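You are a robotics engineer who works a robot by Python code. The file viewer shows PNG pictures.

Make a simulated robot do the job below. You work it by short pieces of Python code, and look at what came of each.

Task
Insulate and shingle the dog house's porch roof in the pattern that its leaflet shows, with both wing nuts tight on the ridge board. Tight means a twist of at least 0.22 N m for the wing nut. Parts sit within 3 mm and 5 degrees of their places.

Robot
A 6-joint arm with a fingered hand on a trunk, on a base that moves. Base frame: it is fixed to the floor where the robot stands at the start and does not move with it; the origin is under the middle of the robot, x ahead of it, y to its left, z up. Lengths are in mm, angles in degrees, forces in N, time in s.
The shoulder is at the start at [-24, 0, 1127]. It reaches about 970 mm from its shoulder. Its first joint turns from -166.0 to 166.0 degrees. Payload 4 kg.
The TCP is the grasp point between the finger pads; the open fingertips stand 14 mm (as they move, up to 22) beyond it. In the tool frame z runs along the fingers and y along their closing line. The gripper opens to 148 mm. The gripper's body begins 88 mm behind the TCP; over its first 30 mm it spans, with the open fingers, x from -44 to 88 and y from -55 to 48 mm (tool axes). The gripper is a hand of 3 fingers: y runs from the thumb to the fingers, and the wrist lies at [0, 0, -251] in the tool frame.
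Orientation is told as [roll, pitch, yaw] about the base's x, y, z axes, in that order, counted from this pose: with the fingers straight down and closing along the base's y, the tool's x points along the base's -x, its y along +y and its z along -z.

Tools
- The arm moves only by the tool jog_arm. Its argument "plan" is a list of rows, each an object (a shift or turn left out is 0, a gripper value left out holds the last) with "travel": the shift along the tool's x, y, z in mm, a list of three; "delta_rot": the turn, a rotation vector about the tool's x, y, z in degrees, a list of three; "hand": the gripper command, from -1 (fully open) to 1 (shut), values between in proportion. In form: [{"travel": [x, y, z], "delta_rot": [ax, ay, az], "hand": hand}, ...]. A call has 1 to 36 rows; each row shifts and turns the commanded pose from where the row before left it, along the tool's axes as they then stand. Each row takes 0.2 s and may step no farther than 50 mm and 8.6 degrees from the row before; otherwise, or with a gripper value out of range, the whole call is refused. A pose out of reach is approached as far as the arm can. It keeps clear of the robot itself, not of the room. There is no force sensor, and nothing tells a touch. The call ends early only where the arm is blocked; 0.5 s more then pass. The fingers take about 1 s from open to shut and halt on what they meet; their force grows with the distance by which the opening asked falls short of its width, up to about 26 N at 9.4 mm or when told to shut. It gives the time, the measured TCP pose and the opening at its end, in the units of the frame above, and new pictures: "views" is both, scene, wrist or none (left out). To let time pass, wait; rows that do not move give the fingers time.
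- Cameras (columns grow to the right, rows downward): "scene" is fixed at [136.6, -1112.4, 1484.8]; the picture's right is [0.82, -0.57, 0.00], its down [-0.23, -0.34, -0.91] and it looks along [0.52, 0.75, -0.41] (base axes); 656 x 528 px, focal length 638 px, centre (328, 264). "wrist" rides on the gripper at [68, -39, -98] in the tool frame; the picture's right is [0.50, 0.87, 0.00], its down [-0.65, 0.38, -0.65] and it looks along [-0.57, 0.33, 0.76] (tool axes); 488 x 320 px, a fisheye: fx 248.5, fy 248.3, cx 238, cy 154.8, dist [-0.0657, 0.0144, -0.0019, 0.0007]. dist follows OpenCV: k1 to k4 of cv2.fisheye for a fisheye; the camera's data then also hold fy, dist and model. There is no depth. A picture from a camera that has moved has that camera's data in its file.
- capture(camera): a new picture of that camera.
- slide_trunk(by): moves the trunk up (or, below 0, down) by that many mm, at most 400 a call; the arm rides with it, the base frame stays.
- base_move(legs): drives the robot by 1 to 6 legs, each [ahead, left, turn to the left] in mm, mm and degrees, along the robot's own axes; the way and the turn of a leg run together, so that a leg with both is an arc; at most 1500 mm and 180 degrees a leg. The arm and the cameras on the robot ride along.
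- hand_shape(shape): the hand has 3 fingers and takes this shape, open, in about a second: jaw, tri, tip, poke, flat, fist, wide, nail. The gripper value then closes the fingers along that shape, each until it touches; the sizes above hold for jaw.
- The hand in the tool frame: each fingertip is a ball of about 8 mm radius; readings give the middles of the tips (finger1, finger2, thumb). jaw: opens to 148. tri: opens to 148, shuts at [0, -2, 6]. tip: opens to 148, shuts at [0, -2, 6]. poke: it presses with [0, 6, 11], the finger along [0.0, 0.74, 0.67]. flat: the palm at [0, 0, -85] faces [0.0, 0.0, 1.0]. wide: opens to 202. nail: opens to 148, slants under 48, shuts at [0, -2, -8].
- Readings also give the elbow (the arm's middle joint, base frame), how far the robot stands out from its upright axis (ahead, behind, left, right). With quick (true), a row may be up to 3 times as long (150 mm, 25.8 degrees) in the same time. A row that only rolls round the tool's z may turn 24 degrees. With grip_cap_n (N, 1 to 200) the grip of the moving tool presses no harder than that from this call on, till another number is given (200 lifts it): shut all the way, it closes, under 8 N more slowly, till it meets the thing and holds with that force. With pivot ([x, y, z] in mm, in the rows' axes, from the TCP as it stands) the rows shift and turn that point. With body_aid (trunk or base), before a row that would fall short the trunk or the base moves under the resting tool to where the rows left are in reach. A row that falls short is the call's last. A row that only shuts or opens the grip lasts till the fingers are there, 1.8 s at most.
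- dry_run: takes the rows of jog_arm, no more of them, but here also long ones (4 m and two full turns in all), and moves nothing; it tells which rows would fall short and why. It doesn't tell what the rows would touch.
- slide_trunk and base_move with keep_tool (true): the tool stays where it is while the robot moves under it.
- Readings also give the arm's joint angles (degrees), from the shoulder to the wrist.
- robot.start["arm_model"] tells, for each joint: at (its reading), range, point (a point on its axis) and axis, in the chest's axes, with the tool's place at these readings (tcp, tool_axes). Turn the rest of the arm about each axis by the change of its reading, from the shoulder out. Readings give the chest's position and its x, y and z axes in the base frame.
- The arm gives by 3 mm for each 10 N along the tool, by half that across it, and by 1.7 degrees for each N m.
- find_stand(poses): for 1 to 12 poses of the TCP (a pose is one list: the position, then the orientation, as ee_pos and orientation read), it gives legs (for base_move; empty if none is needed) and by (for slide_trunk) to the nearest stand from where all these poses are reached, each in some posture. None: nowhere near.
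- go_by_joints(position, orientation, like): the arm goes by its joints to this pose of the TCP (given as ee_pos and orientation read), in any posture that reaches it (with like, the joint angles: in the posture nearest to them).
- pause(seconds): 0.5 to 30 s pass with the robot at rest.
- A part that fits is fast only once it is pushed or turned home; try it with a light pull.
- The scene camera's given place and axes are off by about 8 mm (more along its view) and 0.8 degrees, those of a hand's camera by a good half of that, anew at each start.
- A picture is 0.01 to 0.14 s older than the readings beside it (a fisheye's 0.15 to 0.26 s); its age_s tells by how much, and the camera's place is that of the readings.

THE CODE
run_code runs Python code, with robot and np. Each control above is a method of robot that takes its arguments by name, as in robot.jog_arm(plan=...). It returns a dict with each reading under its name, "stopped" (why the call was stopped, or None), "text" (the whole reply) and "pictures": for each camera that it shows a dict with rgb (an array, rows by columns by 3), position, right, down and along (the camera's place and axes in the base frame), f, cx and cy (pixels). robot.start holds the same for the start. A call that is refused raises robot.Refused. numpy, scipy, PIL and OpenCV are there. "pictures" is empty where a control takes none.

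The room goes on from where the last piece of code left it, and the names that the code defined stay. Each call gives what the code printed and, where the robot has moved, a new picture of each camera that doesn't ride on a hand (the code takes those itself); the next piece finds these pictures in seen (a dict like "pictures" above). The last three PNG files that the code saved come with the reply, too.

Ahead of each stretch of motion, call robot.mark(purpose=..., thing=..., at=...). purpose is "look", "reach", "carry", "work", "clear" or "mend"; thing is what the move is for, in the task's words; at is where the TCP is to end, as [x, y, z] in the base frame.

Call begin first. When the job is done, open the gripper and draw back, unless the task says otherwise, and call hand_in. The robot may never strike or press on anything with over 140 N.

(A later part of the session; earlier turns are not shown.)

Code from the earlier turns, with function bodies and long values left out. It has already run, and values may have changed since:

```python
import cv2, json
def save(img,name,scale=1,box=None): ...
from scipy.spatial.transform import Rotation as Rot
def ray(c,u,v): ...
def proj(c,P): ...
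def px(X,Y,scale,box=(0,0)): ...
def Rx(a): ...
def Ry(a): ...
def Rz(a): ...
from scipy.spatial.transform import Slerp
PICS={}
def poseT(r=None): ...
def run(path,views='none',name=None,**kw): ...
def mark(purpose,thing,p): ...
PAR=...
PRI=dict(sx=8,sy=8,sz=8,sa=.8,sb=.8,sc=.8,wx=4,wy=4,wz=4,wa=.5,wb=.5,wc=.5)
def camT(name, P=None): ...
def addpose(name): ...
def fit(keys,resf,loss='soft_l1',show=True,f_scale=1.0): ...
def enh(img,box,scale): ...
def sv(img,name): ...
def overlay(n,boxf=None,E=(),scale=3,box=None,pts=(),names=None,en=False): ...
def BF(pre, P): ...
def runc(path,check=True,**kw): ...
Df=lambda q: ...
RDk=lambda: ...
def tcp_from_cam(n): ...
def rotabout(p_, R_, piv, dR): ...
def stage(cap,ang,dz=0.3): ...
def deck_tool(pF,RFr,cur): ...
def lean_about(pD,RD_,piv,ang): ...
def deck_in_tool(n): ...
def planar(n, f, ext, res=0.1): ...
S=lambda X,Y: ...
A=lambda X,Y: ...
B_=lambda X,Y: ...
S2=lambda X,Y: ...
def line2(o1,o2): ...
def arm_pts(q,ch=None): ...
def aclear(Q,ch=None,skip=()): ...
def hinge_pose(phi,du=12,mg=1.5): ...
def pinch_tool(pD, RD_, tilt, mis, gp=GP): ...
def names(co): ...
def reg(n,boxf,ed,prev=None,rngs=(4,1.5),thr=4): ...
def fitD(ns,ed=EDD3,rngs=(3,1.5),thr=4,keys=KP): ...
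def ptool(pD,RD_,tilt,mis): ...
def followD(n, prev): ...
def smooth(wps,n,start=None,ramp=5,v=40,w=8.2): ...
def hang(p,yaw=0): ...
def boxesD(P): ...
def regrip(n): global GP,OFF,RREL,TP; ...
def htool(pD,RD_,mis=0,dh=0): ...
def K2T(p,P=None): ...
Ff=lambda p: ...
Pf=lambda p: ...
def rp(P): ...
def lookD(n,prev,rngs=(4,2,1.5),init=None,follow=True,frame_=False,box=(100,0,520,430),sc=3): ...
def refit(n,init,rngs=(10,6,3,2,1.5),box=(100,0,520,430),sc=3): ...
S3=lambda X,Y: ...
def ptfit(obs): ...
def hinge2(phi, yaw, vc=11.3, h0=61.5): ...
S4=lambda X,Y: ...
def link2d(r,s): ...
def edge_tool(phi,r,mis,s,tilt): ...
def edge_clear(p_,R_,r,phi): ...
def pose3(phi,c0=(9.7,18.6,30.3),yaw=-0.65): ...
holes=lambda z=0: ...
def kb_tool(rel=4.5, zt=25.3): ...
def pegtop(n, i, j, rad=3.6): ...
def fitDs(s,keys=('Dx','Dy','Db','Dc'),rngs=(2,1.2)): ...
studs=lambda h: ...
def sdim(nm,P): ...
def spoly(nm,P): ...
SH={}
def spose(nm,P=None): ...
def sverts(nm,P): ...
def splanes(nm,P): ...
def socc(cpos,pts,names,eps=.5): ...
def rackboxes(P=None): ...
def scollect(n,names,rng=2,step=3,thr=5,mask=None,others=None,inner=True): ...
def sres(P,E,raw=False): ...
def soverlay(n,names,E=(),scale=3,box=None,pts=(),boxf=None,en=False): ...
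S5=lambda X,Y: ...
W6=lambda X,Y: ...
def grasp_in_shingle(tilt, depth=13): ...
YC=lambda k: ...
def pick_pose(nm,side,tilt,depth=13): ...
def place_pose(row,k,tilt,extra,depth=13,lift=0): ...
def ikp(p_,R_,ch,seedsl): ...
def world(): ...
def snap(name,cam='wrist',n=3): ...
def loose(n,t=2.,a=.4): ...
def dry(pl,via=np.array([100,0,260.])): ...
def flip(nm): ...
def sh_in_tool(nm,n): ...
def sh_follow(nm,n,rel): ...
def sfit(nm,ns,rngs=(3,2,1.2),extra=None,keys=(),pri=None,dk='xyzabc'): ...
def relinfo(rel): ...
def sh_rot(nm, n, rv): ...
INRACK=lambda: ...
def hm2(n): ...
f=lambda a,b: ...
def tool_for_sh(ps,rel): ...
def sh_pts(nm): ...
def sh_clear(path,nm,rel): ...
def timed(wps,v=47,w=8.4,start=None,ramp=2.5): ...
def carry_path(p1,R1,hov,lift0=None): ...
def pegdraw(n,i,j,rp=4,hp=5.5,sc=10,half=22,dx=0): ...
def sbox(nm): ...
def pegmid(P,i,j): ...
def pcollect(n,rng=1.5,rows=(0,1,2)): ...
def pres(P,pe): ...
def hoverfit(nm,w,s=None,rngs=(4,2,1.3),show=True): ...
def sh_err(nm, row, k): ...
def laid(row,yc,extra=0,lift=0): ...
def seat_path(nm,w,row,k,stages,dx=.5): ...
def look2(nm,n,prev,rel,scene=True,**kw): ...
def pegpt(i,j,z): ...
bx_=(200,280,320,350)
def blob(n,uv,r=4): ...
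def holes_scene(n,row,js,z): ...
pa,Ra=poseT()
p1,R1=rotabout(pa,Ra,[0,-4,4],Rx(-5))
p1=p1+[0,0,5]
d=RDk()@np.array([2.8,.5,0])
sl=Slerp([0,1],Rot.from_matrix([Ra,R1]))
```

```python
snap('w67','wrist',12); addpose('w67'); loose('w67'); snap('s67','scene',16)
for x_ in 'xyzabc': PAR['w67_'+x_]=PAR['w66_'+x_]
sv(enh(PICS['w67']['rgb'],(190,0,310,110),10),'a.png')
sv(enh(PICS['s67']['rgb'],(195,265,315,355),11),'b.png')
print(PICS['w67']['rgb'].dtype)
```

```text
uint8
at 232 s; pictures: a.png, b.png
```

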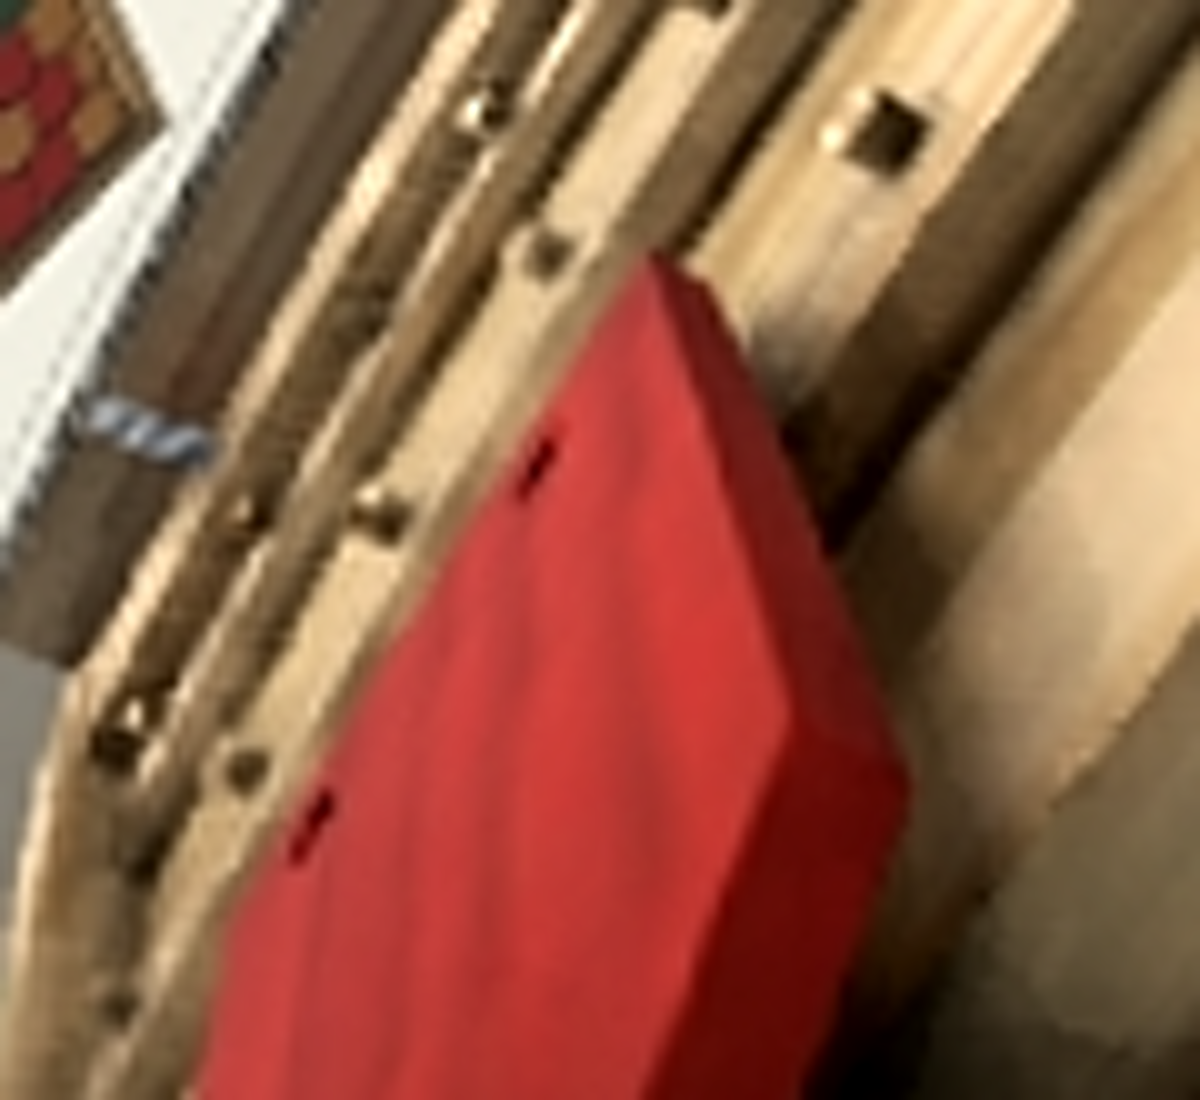

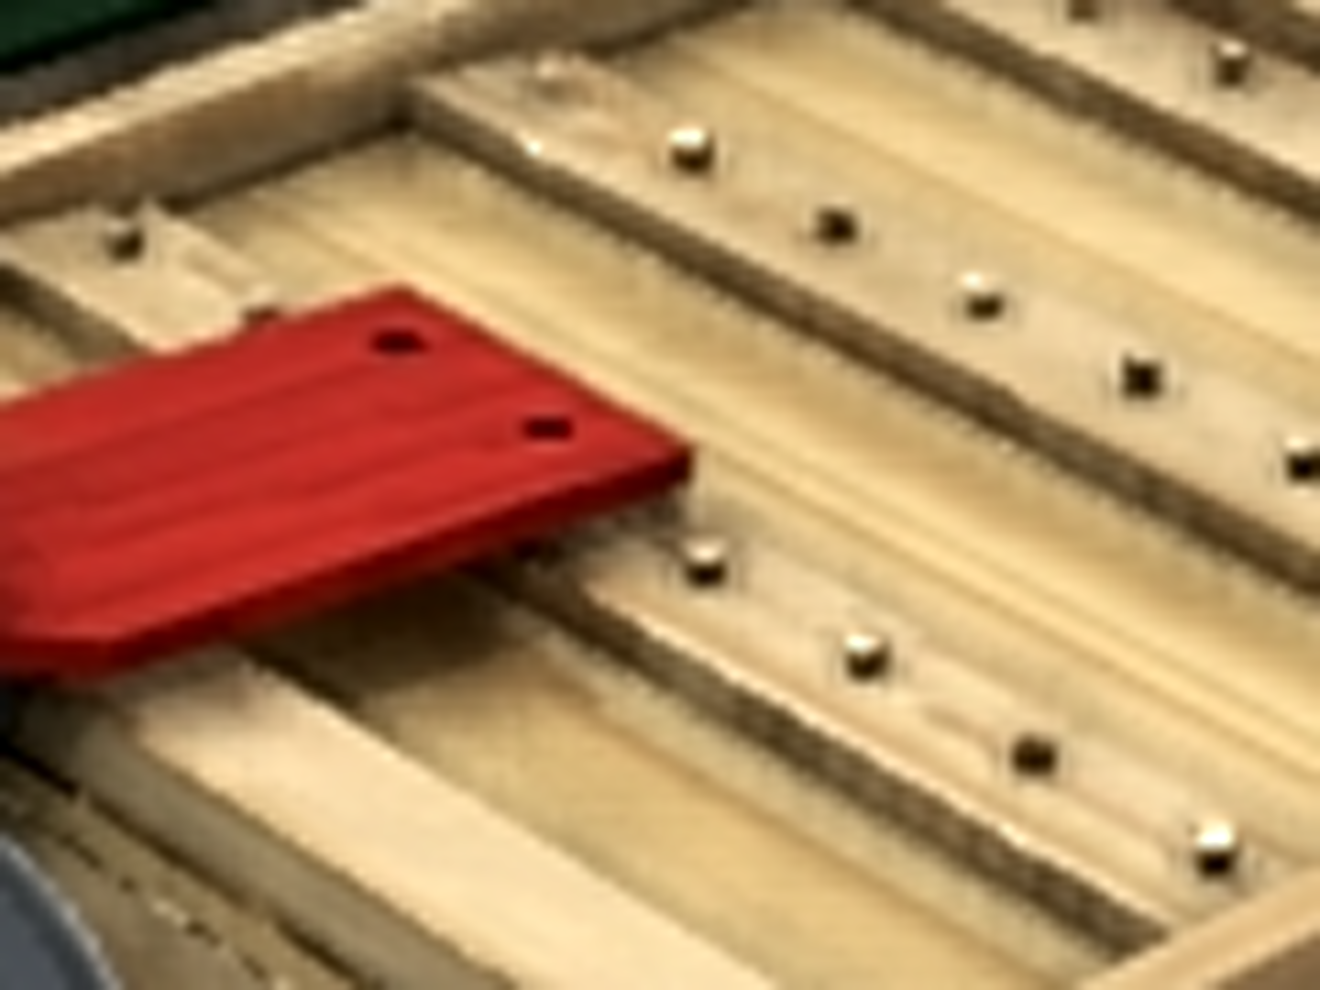

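```python
Ww=lambda X,Y:px(X,Y,10,(190,0)); Ss=lambda X,Y:px(X,Y,11,(195,265))
wp={(0,3):Ww(877,132),(1,4):Ww(538,251),(1,5):Ww(376,513),(1,6):Ww(240,766),(1,7):Ww(118,1003),(2,5):Ww(485,110),(2,7):Ww(250,512)}
sp={(0,7):Ss(122,236),(0,3):Ss(705,562),(0,2):Ss(865,652),(0,1):Ss(1033,749),(0,0):Ss(1213,846),(1,6):Ss(691,148),(1,5):Ss(835,222),(1,4):Ss(983,296),(1,3):Ss(1140,375),(1,2):Ss(1302,456)}
for n,d in(('w67',wp),('s67',sp)):
    c=camT(n)
    for (i,j),uv in d.items():
        print(n,i,j,(np.array(uv)-proj(c,pegpt(i,j,3.5)+RDk()@[.5,0,0])[0]).round(2))
p_,R_=SH['F5']
for n,o in(('w67',[Ww(536,468),Ww(313,826)]),('s67',[Ss(547,429),Ss(397,342)])):
    for y,uv in zip((-22.5,22.5),o): print(n,y,(np.array(uv)-proj(camT(n),p_+R_@[132.75,y,8])[0]).round(2))
print({k:round(PAR[k],2) for k in ['b1','bp','bh','bs','ph','pp','DW','Sl','St']})
```

```text
w67 0 3 [ 0.4 -0.6]
w67 1 4 [ 0.  -0.5]
w67 1 5 [-0.5 -0.6]
w67 1 6 [ 0.2 -0.3]
w67 1 7 [0.5 0.2]
w67 2 5 [ 11.8 -21.4]
w67 2 7 [ 10.1 -20.5]
s67 0 7 [-0.2 -0.3]
s67 0 3 [ 0.3 -0.1]
s67 0 2 [ 0.2 -0.2]
s67 0 1 [ 0.1 -0. ]
s67 0 0 [ 0.3 -0.2]
s67 1 6 [ 0.  -0.3]
s67 1 5 [ 0.1 -0.1]
s67 1 4 [-0.  -0.2]
s67 1 3 [ 0.1 -0.1]
s67 1 2 [ 0.  -0.2]
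w67 -22.5 [1.2 3.1]
w67 22.5 [1.6 2.3]
s67 -22.5 [-0.6  0.8]
s67 22.5 [-0.5  0.7]
{'b1': 115.74, 'bp': 105.24, 'bh': 18.26, 'bs': 4.39, 'ph': 25.23, 'pp': 44.95, 'DW': 362.2, 'Sl': 149.81, 'St': 8.01}
at 232 s; pictures: none, as the robot has not moved
```

```python
wp.pop((2,5)); wp.pop((2,7))
def shpt(nm,P,q): p_,R_=spose(nm,P); return p_+np.atleast_2d(q)@R_.T
def pegP(P,i,j,z=3.5): return BF('D',P)(np.array([P['b1']+.5+i*P['bp'],P['DW']/2+(j-3.5)*P['pp'],P['bh']]))+RDk()@Ry(P['bs'])@np.array([0,0,z])
def ptsres(P,nm,shobs,pegobs):
    r=[]; cams={}
    for n,q,uv,sg in shobs:
        if n not in cams: cams[n]=camT(n,P)
        r.append((proj(cams[n],shpt(nm,P,q))[0]-uv-(np.array([P['so_x'],P['so_y']])*-1 if n[0]=='s' else 0))/sg)
    for n,(i,j),uv,sg in pegobs:
        if n not in cams: cams[n]=camT(n,P)
        r.append((proj(cams[n],pegP(P,i,j))[0]-uv-(np.array([P['so_x'],P['so_y']])*-1 if n[0]=='s' else 0))/sg)
    return np.concatenate(r)
PAR['so_x']=0.;PAR['so_y']=0.;PRI['so_x']=1;PRI['so_y']=1
shobs=[('w67',[132.75,-22.5,8],np.array(Ww(536,468)),.3),('w67',[132.75,22.5,8],np.array(Ww(313,826)),.3),('s67',[132.75,-22.5,8],np.array(Ss(547,429)),.15),('s67',[132.75,22.5,8],np.array(Ss(397,342)),.15),
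 ('w67',[149.8,-44.1,8],np.array(Ww(655,252)),.6),('w67',[149.8,-44.1,0],np.array(Ww(706,286)),.6),('w67',[20,-44.1,8],np.array(Ww(792,712)),.8),('w67',[20,-44.1,0],np.array(Ww(908,778)),.8)]
pegobs=[('w67',k,np.array(v),.3) for k,v in wp.items()]+[('s67',k,np.array(v),.2) for k,v in sp.items()]
wk=['w67_'+x_ for x_ in 'xyzabc']
def shfit(nm,resf,keys):
    for k in 'xyzabc': PAR[nm+'d'+k]=0.; PRI[nm+'d'+k]=6
    o=fit([nm+'d'+k for k in 'xyzabc']+keys,resf,show=False); ps=spose(nm)
    for k in 'xyzabc': PAR.pop(nm+'d'+k); PRI.pop(nm+'d'+k)
    SH[nm]=ps; return np.sqrt(np.diag(np.linalg.pinv(o.jac.T@o.jac)))
sd=shfit('F5',lambda P:ptsres(P,'F5',shobs,pegobs),wk+['so_x','so_y']); print(sd.round(2)); print([round(PAR[k],2) for k in wk+['so_x','so_y']])
print(ptsres(PAR,'F5',shobs,pegobs).round(1)); sh_err('F5',0,1); relinfo(sh_in_tool('F5','w67'))
sv(soverlay('w67',['F5'],[],boxf=boxesD,scale=5,box=(150,0,380,210)),'a.png'); sv(soverlay('s67',['F5'],[],scale=11,box=(165,265,285,355)),'b.png')
```

```text
[0.6 0.6 0.6 0.5 0.4 0.3 1.1 0.6 0.7 0.2 0.2 0.2 0.1 0.1]
[-0.67, -1.51, -0.43, 0.11, 0.15, -0.09, 0.11, -0.15]
[ 1.1 -1.3  0.   0.7  0.4 -0.9 -0.5 -0.2 -1.2 -0.2  1.9  0.7 -1.  -0.4  0.8  0.9 -0.8 -0.5 -0.1  0.2  1.7  0.8 -0.2  0.2 -1.  -1.2  1.6  0.9 -1.2 -0.1 -0.6
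  0.2 -0.1 -0.7 -1.2  0.5  0.4  0.8  0.  -0.2  0.6  0.2  0.  -0.2  0.4  0.1]
F5 holes off [-0.7  0.4  5.7] roll,pitch,yaw [1.4 0.9 1.1]
tail in tool [ 0.6 -0.6 -6.6] tilt [-0.7 -0.  -0.3]
at 232 s; pictures: a.png, b.png
```

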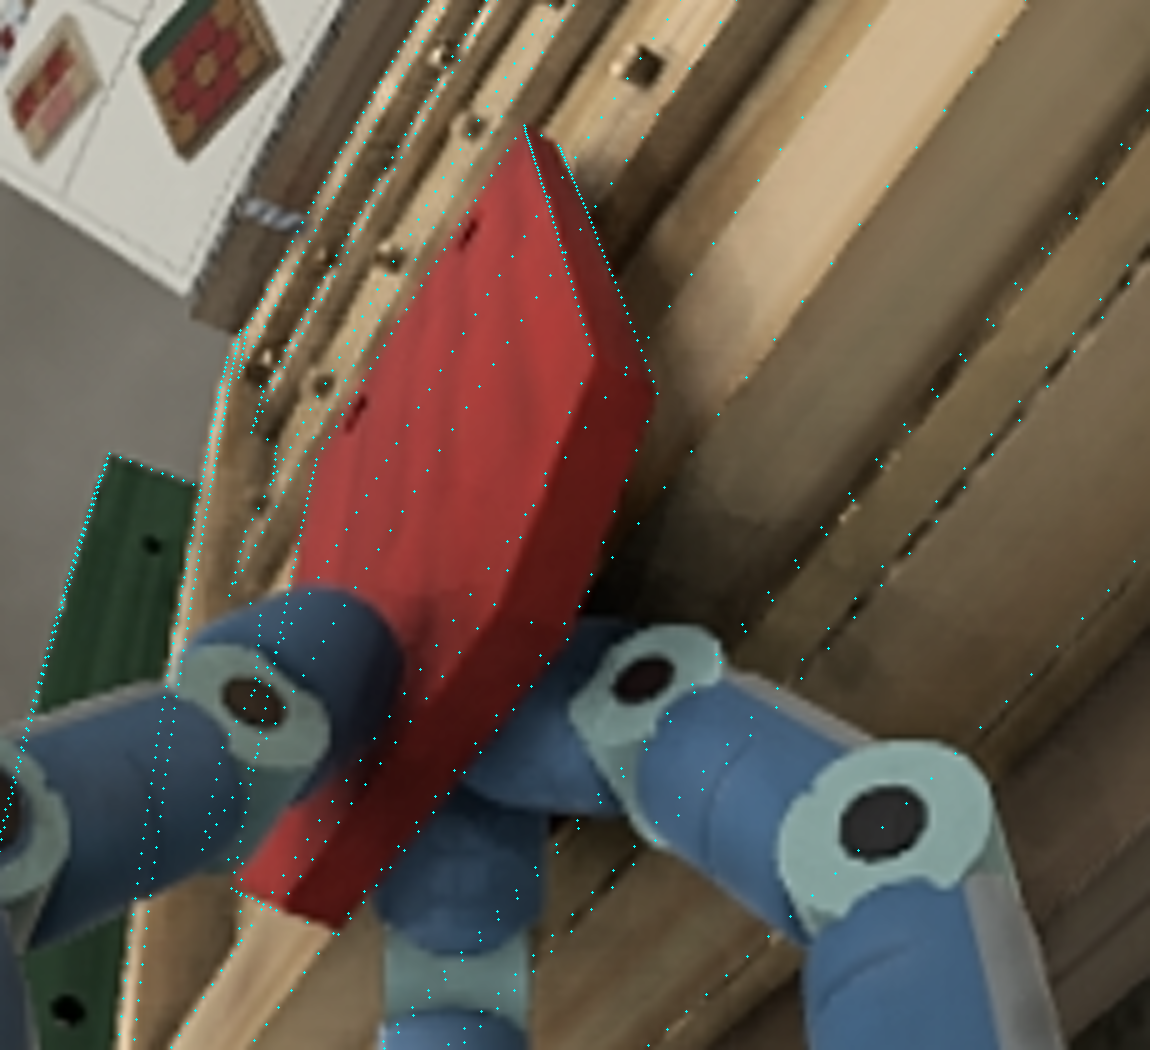

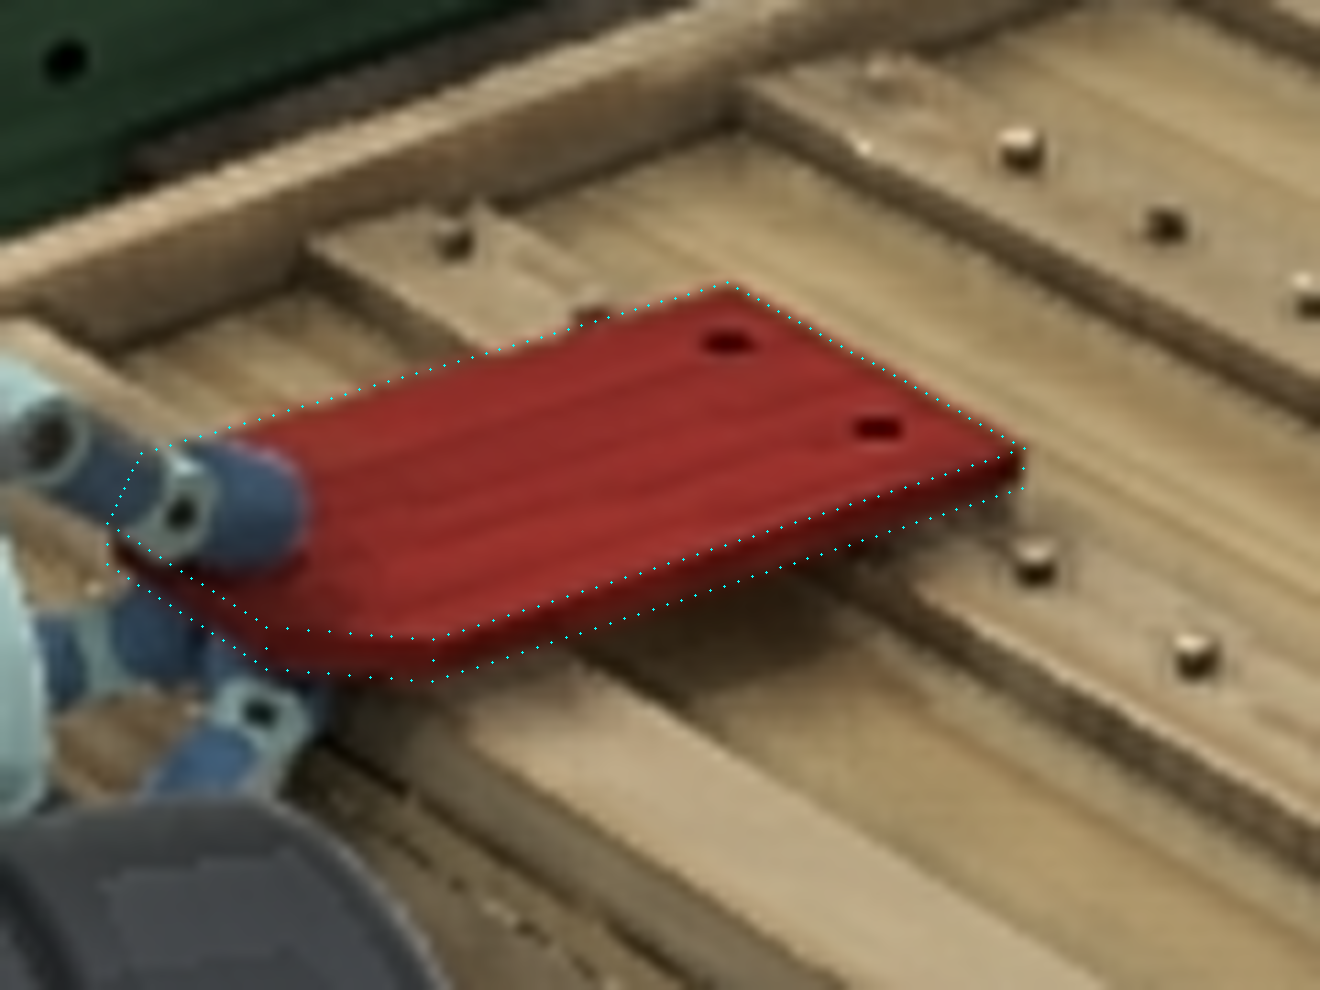

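```python
pa,Ra=poseT(); pc,Rc=tcp_from_cam('w67'); hp=shpt('F5',PAR,[132.75,0,0])[0]+pa-pc
def about(p_,R_,piv,dR,d=(0,0,0)): return piv+dR@(p_-piv)+np.array(d,float),dR@R_
path=[(pa,Ra,1.)]+[about(pa,Ra,hp,Rz(-.9*t),RDk()@[dx,0,0])+(1.,) for t,dx in((.5,.6),(1,1.3),(1,1.3))]
mark('work','red shingle onto its pegs',path[-1][0]); rel=sh_in_tool('F5','w67'); r=runc(path)
snap('w68','wrist',8); addpose('w68'); loose('w68'); snap('s68','scene',10)
for x_ in 'xyzabc': PAR['w68_'+x_]=PAR['w67_'+x_]
print(poseT()[0]-pa)
sv(enh(PICS['w68']['rgb'],(190,0,310,110),10),'a.png')
sv(enh(PICS['s68']['rgb'],(195,265,315,355),11),'b.png')
```

```text
rows 3 err 0.0 margin 26 max dq [0. 0. 1. 0. 0. 0.] end [ -75.   66.   97. -104.   89.  -15.]
t 232.4 T [ 20.8 254.1  59.3] z [0.997, -0.012, -0.078] y [-0.078, 0.029, -0.997] w 10.0 q [ -76.   66.   97. -104.   89.  -15.] stop None
[-0.9  0.8  0.3]
at 233 s; pictures: scene, a.png, b.png
```

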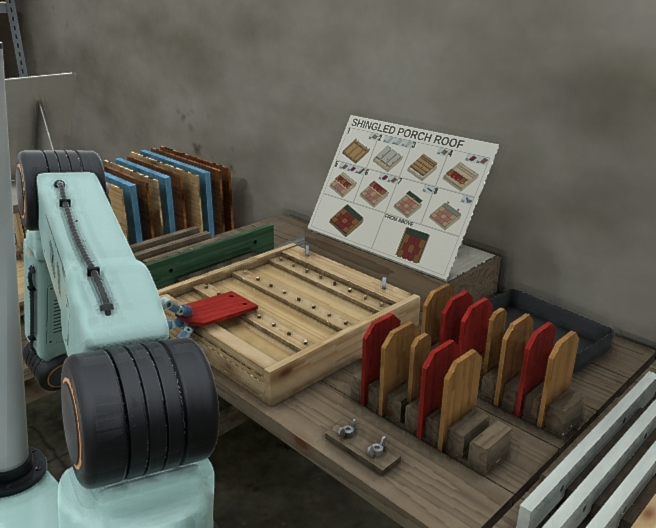

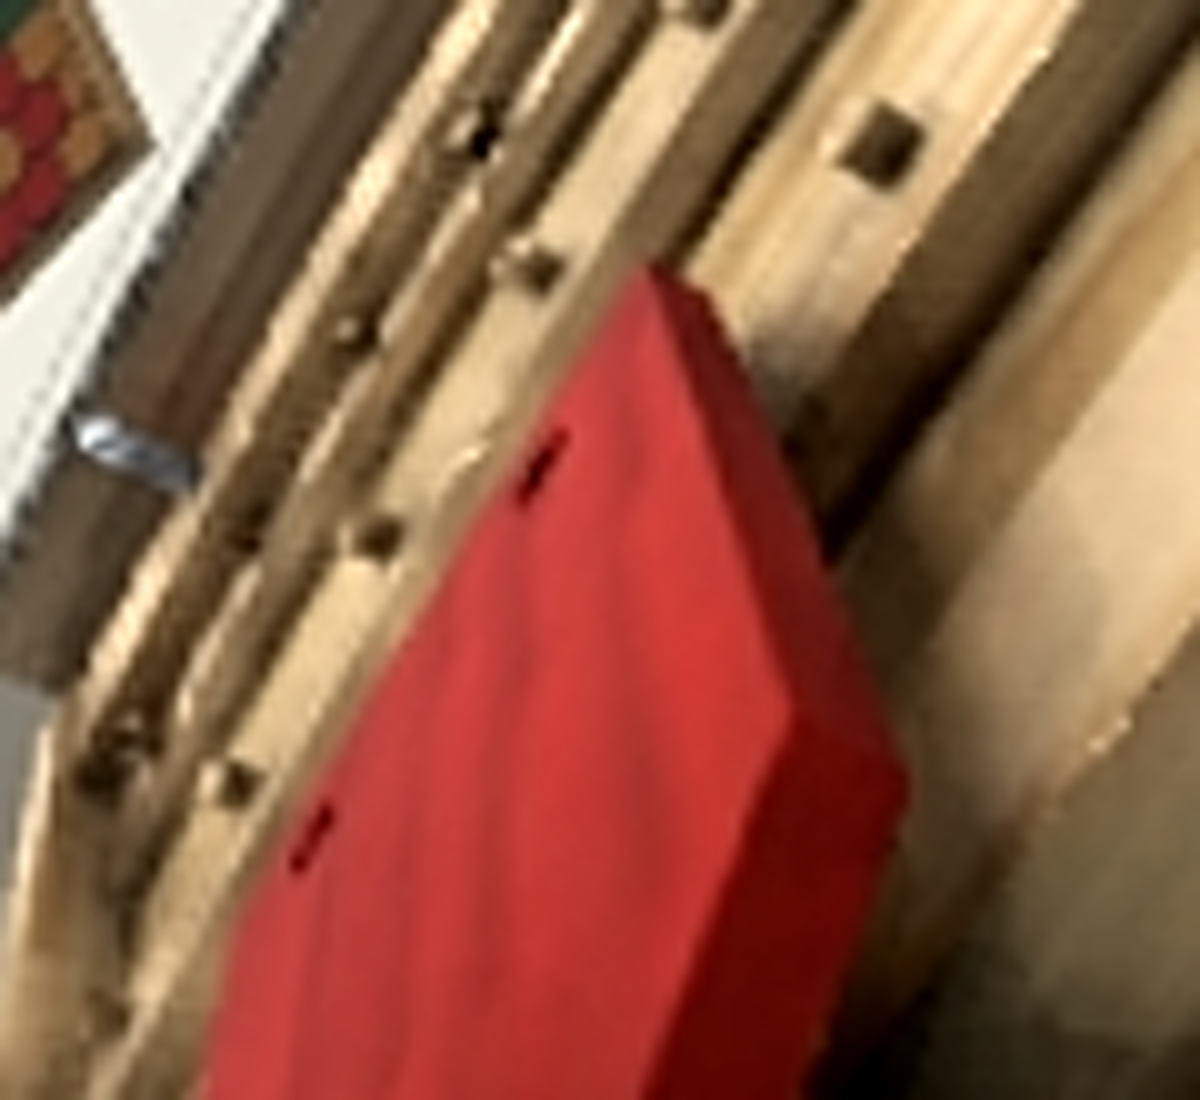

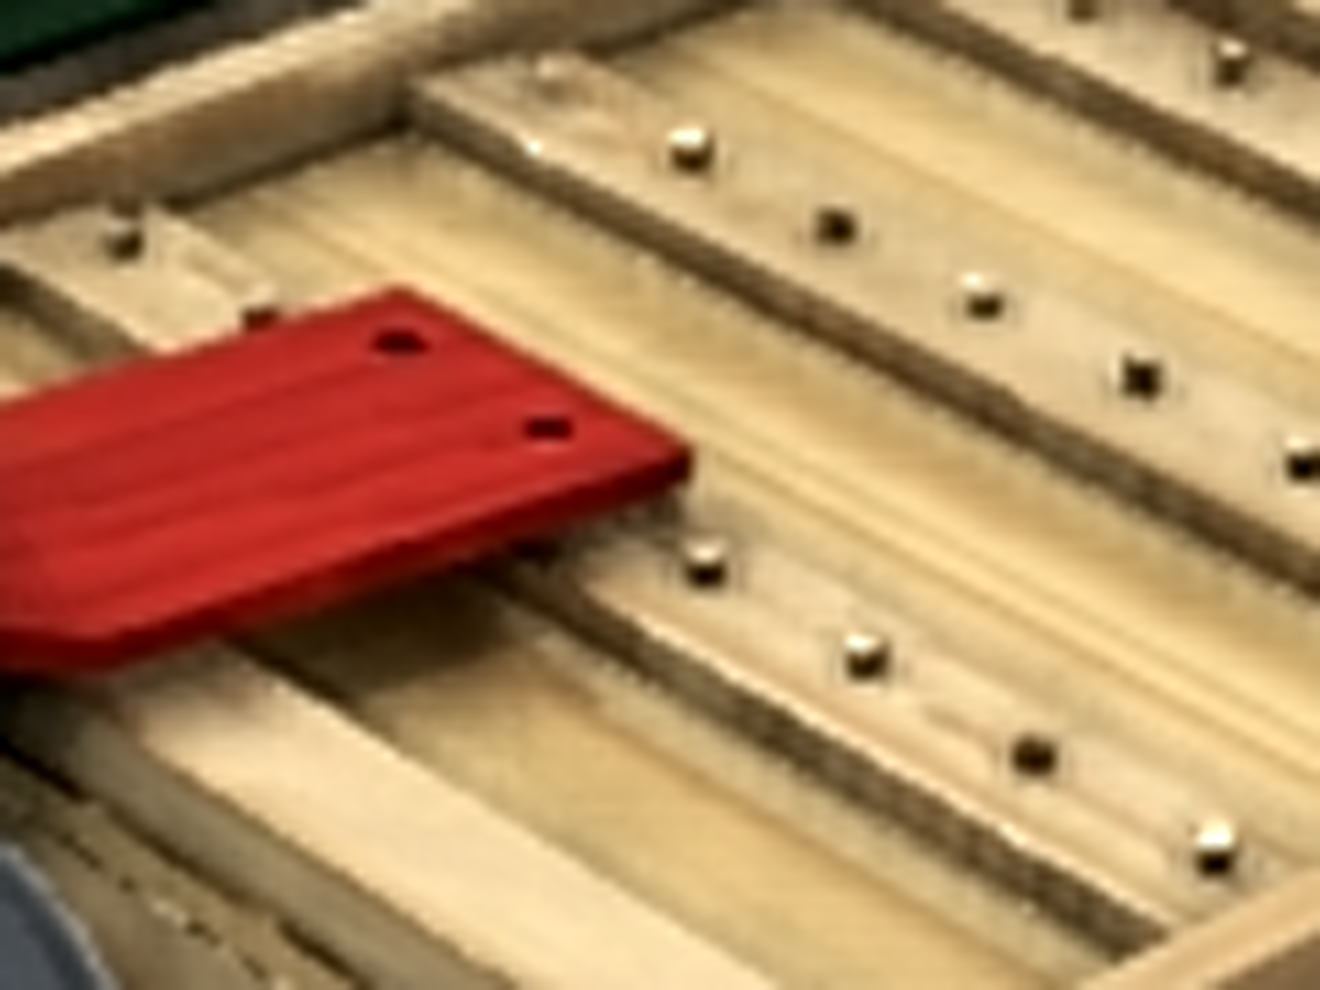

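```python
print(list(PICS))
ims=[]
for n in ['s62','s63','s64','s65','s66','s68']:
    if n in PICS:
        im=enh(PICS[n]['rgb'],(218,283,268,323),10); cv2.putText(im,n,(5,25),0,.9,(255,255,255),2); ims.append(im)
        print(n,PICS[n]['pose'][0].round(1),PICS[n]['pose'][1][:,2].round(3),[blob(n,uv,3).round(2) for uv in (Ss(547,429),Ss(397,342))])
while len(ims)<6: ims.append(ims[0]*0)
sv(np.vstack([np.hstack(ims[:3]),np.hstack(ims[3:6])]),'a.png')
# leaflet: which wrist pictures see it largest
Lc=Ff([470,200,150]) if callable(Ff) else None
best=[]
for n,c in PICS.items():
    if c['cam']=='wrist':
        c2=camT(n); uv=proj(c2,Lc)[0]
        if 40<uv[0]<440 and 20<uv[1]<280: best.append((round(np.linalg.norm(c2['position']-Lc)),n,uv.round()))
print(sorted(best,key=lambda t:t[0])[:10])
```

```text
['s0', 'w0', 'w1', 's1', 'w2', 's2', 'w3', 's3', 'w4', 's4', 'w5', 'w6', 's6', 'w7', 's7', 'w8', 's8', 'w9', 's9', 'w10', 's10', 's11', 'w12', 's12', 'w13', 'w14', 's14', 'w15', 's15', 's16', 's17', 'w18', 's18', 'w19', 'w20', 's20', 'w21', 's21', 'w22', 's22', 's23', 's24', 'w25', 's25', 'w26', 'w27', 'w28', 'w29', 's29', 'w30', 's30', 'w31', 'w32', 'w33', 'w34', 'w35', 'w36', 's36', 'w37', 'w38', 'w39', 'w40', 'w41', 'w42', 'w43', 's43', 'w44', 's44', 'w45', 's45', 'w46', 's46', 'w47', 's47', 'w48', 's48', 'w49', 's49', 'w50', 's50', 'w51', 's51', 'w52', 's52', 'w53', 's53', 'w54', 's54', 'w55', 's55', 'w56', 's56', 'w57', 's57', 'w58', 's58', 's59', 'w60', 's60', 'w61', 'w62', 's62', 'w63', 's63', 'w64', 's64', 'w65', 's65', 'w66', 's66', 'w67', 's67', 'w68', 's68']
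code138:8: RuntimeWarning: invalid value encountered in divide
  P_=im[y0-r+1:y0+r,x0-r:x0+r+1]; w=np.clip(np.percentile(P_,60)*.93-P_,0,None); yy,xx=np.mgrid[y0-r+1:y0+r,x0-r:x0+r+1]; c=np.array([(w*xx).sum(),(w*yy).sum()])/w.sum(); x0,y0=np.round(c).astype(int)
code138:8: RuntimeWarning: invalid value encountered in cast
  P_=im[y0-r+1:y0+r,x0-r:x0+r+1]; w=np.clip(np.percentile(P_,60)*.93-P_,0,None); yy,xx=np.mgrid[y0-r+1:y0+r,x0-r:x0+r+1]; c=np.array([(w*xx).sum(),(w*yy).sum()])/w.sum(); x0,y0=np.round(c).astype(int)
code138:8: RuntimeWarning: overflow encountered in scalar subtract
  P_=im[y0-r+1:y0+r,x0-r:x0+r+1]; w=np.clip(np.percentile(P_,60)*.93-P_,0,None); yy,xx=np.mgrid[y0-r+1:y0+r,x0-r:x0+r+1]; c=np.array([(w*xx).sum(),(w*yy).sum()])/w.sum(); x0,y0=np.round(c).astype(int)
Traceback (most recent call last):
  File "code147", line 6, in <module>
    print(n,PICS[n]['pose'][0].round(1),PICS[n]['pose'][1][:,2].round(3),[blob(n,uv,3).round(2) for uv in (Ss(547,429),Ss(397,342))])
                                                                          ~~~~^^^^^^^^
  File "code138", line 8, in blob
    P_=im[y0-r+1:y0+r,x0-r:x0+r+1]; w=np.clip(np.percentile(P_,60)*.93-P_,0,None); yy,xx=np.mgrid[y0-r+1:y0+r,x0-r:x0+r+1]; c=np.array([(w*xx).sum(),(w*yy).sum()])/w.sum(); x0,y0=np.round(c).astype(int)
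                                              ~~~~~~~~~~~~~^^^^^^^
IndexError: index -1 is out of bounds for axis 0 with size 0
at 233 s; pictures: none, as the robot has not moved
```

```python
ims=[]
for n in ['s62','s63','s64','s65','s66','s68']:
    im=enh(PICS[n]['rgb'],(218,283,268,323),10); cv2.putText(im,n,(5,25),0,.9,(255,255,255),2); ims.append(im)
    for X in range(0,500,50): im[::4,X]=255
    for Y in range(0,400,50): im[Y,::4]=255
    print(n,PICS[n]['pose'][0].round(1),PICS[n]['pose'][1][:,2].round(3))
sv(np.vstack([np.hstack(ims[:3]),np.hstack(ims[3:6])]),'a.png')
Lc=np.array(Ff([500,200,150.]))
best=[]
for n,c in PICS.items():
    if c['cam']=='wrist':
        c2=camT(n); uv=proj(c2,Lc)[0]
        if 40<uv[0]<440 and 20<uv[1]<280: best.append((round(np.linalg.norm(c2['position']-Lc)),n,uv.round()))
print(sorted(best,key=lambda t:t[0])[:10])
sv(enh(PICS['s68']['rgb'],(305,110,505,280),7),'b.png')
```

```text
s62 [ 173.2 -299.5  212. ] [-0.  0. -1.]
s63 [ 18.2 254.4  75.3] [ 1. -0. -0.]
s64 [ 19.5 256.   52.7] [1. 0. 0.]
s65 [ 19.1 254.3  53.1] [1. 0. 0.]
s66 [ 21.6 253.3  59. ] [ 1.   0.  -0.1]
s68 [ 20.8 254.1  59.3] [ 1.  -0.  -0.1]
[(194, 'w56', array([362., 240.])), (199, 'w58', array([364., 240.])), (201, 'w57', array([366., 239.])), (216, 'w55', array([347., 197.])), (434, 'w52', array([148., 140.])), (440, 'w53', array([136., 133.])), (444, 'w47', array([202., 155.])), (453, 'w48', array([208., 159.])), (454, 'w46', array([204., 162.])), (468, 'w54', array([105., 152.]))]
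at 233 s; pictures: a.png, b.png
```

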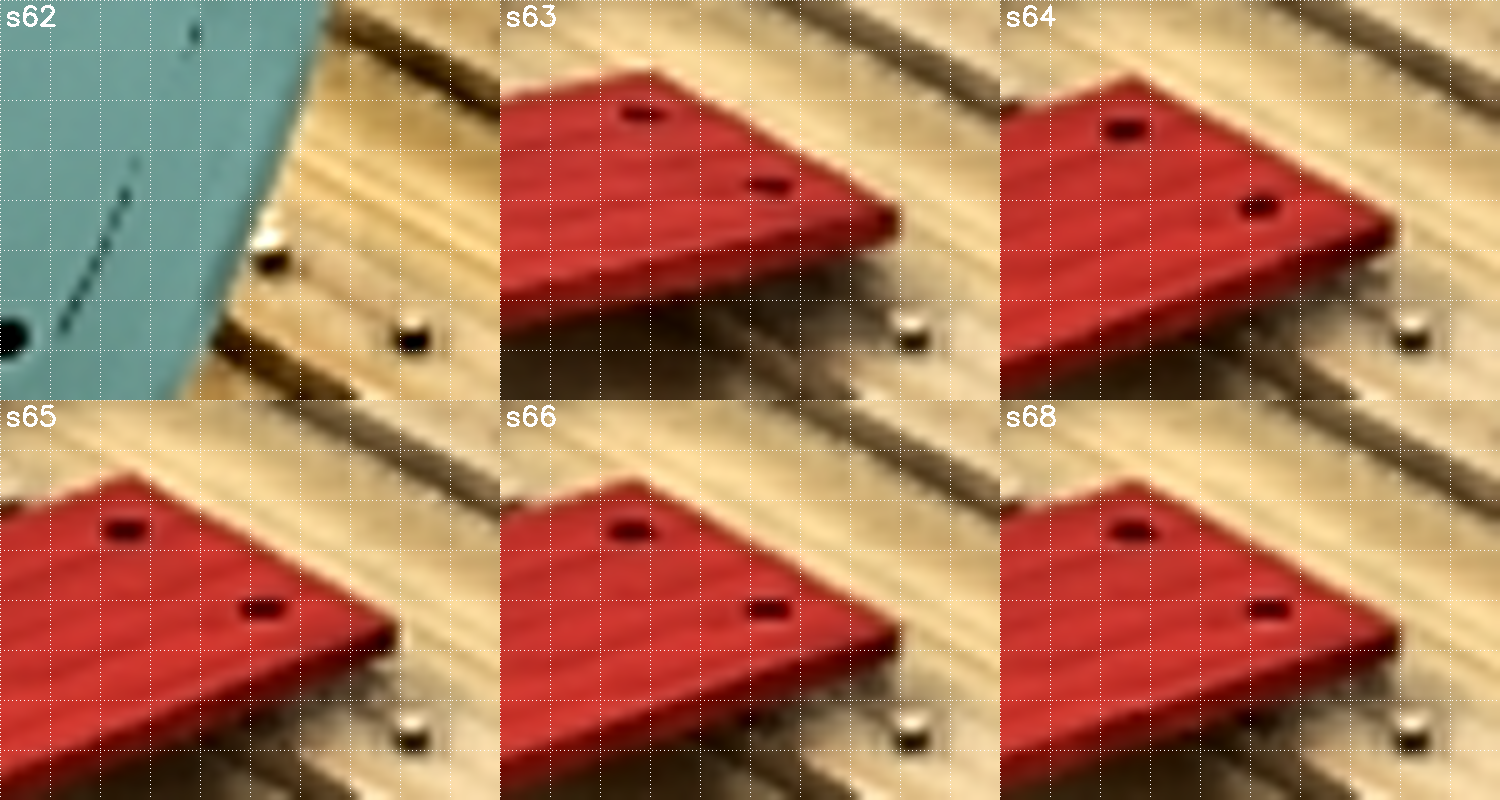

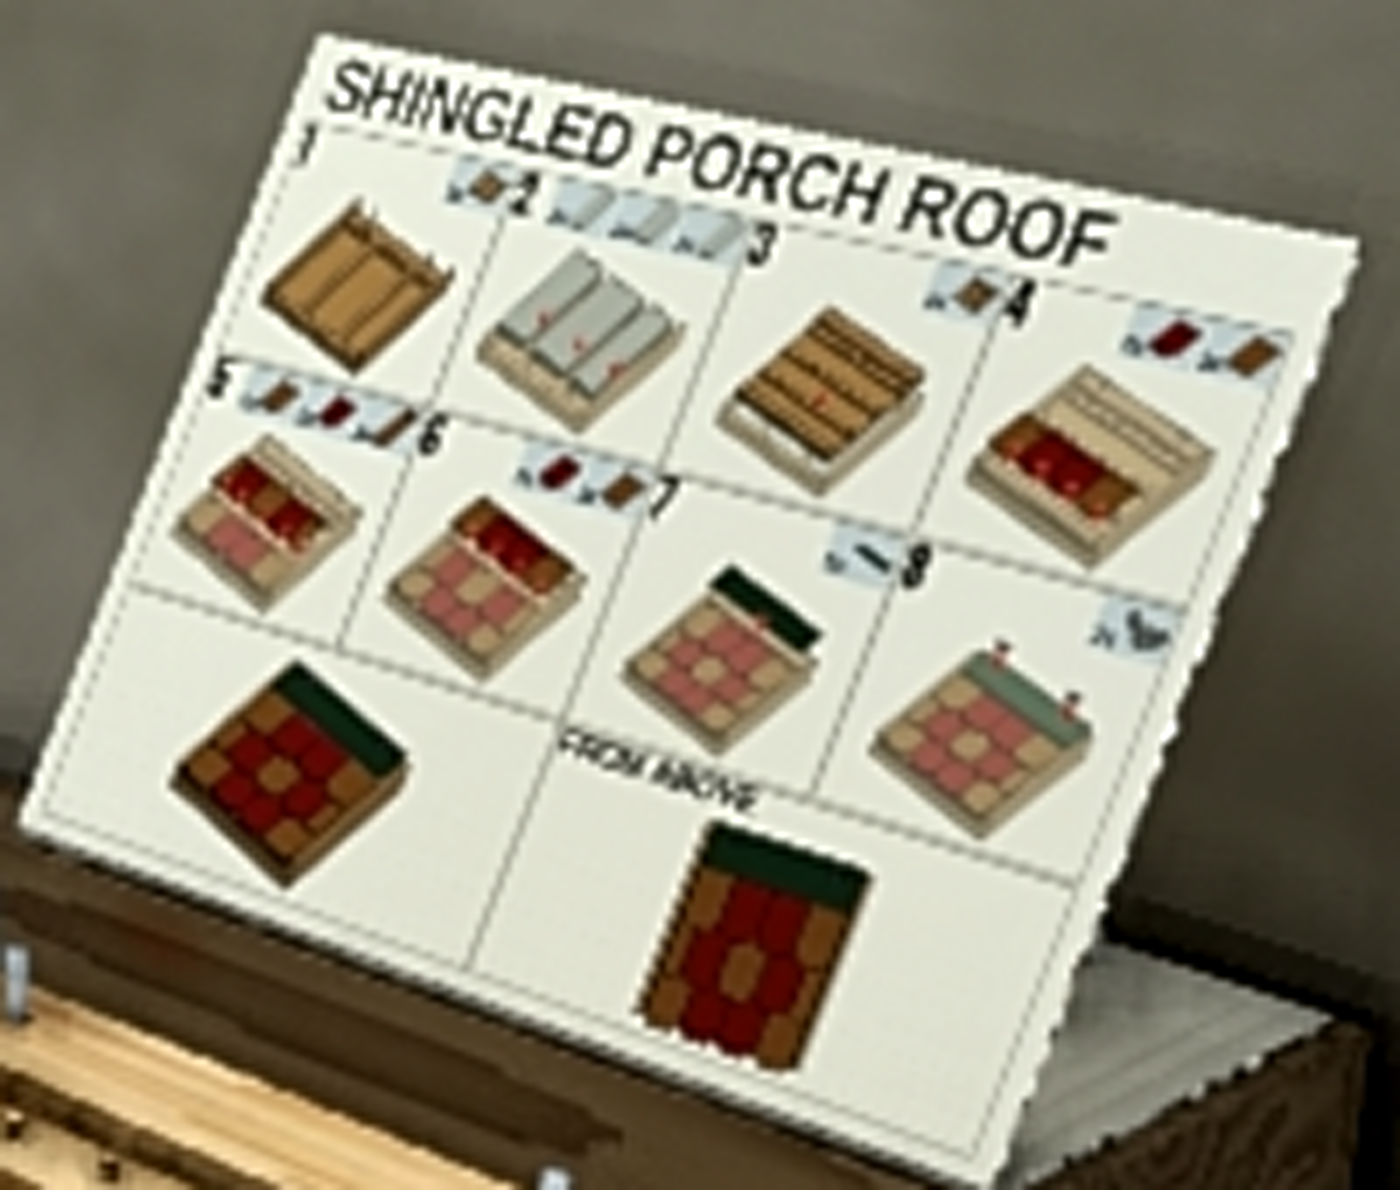

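```python
pa,Ra=poseT()
path=[(pa,Ra,1.)]+[(pa+RDk()@[dx,0,0],Ra,1.) for dx in(-1.2,-2.2,-2.8,-3.2,-3.2)]
mark('work','red shingle onto its pegs',path[-1][0]); r=runc(path)
def shot(n,prev=None,nw=6,ns=8):
    snap('w'+n,'wrist',nw); addpose('w'+n); loose('w'+n); snap('s'+n,'scene',ns)
    if prev:
        for x_ in 'xyzabc': PAR['w'+n+'_'+x_]=PAR['w'+prev+'_'+x_]
shot('69','68'); print(poseT()[0]-pa)
sv(enh(PICS['w69']['rgb'],(190,0,310,110),10),'a.png')
sv(enh(PICS['s69']['rgb'],(195,265,315,355),11),'b.png')
```

```text
rows 5 err 0.0 margin 26 max dq [0. 0. 0. 0. 0. 0.] end [ -76.   65.   97. -103.   89.  -15.]
t 234.0 T [ 20.7 257.3  58.4] z [0.997, -0.012, -0.078] y [-0.078, 0.029, -0.997] w 10.1 q [ -76.   66.   97. -104.   89.  -15.] stop None
[-0.1  3.2 -1. ]
at 235 s; pictures: scene, a.png, b.png
```

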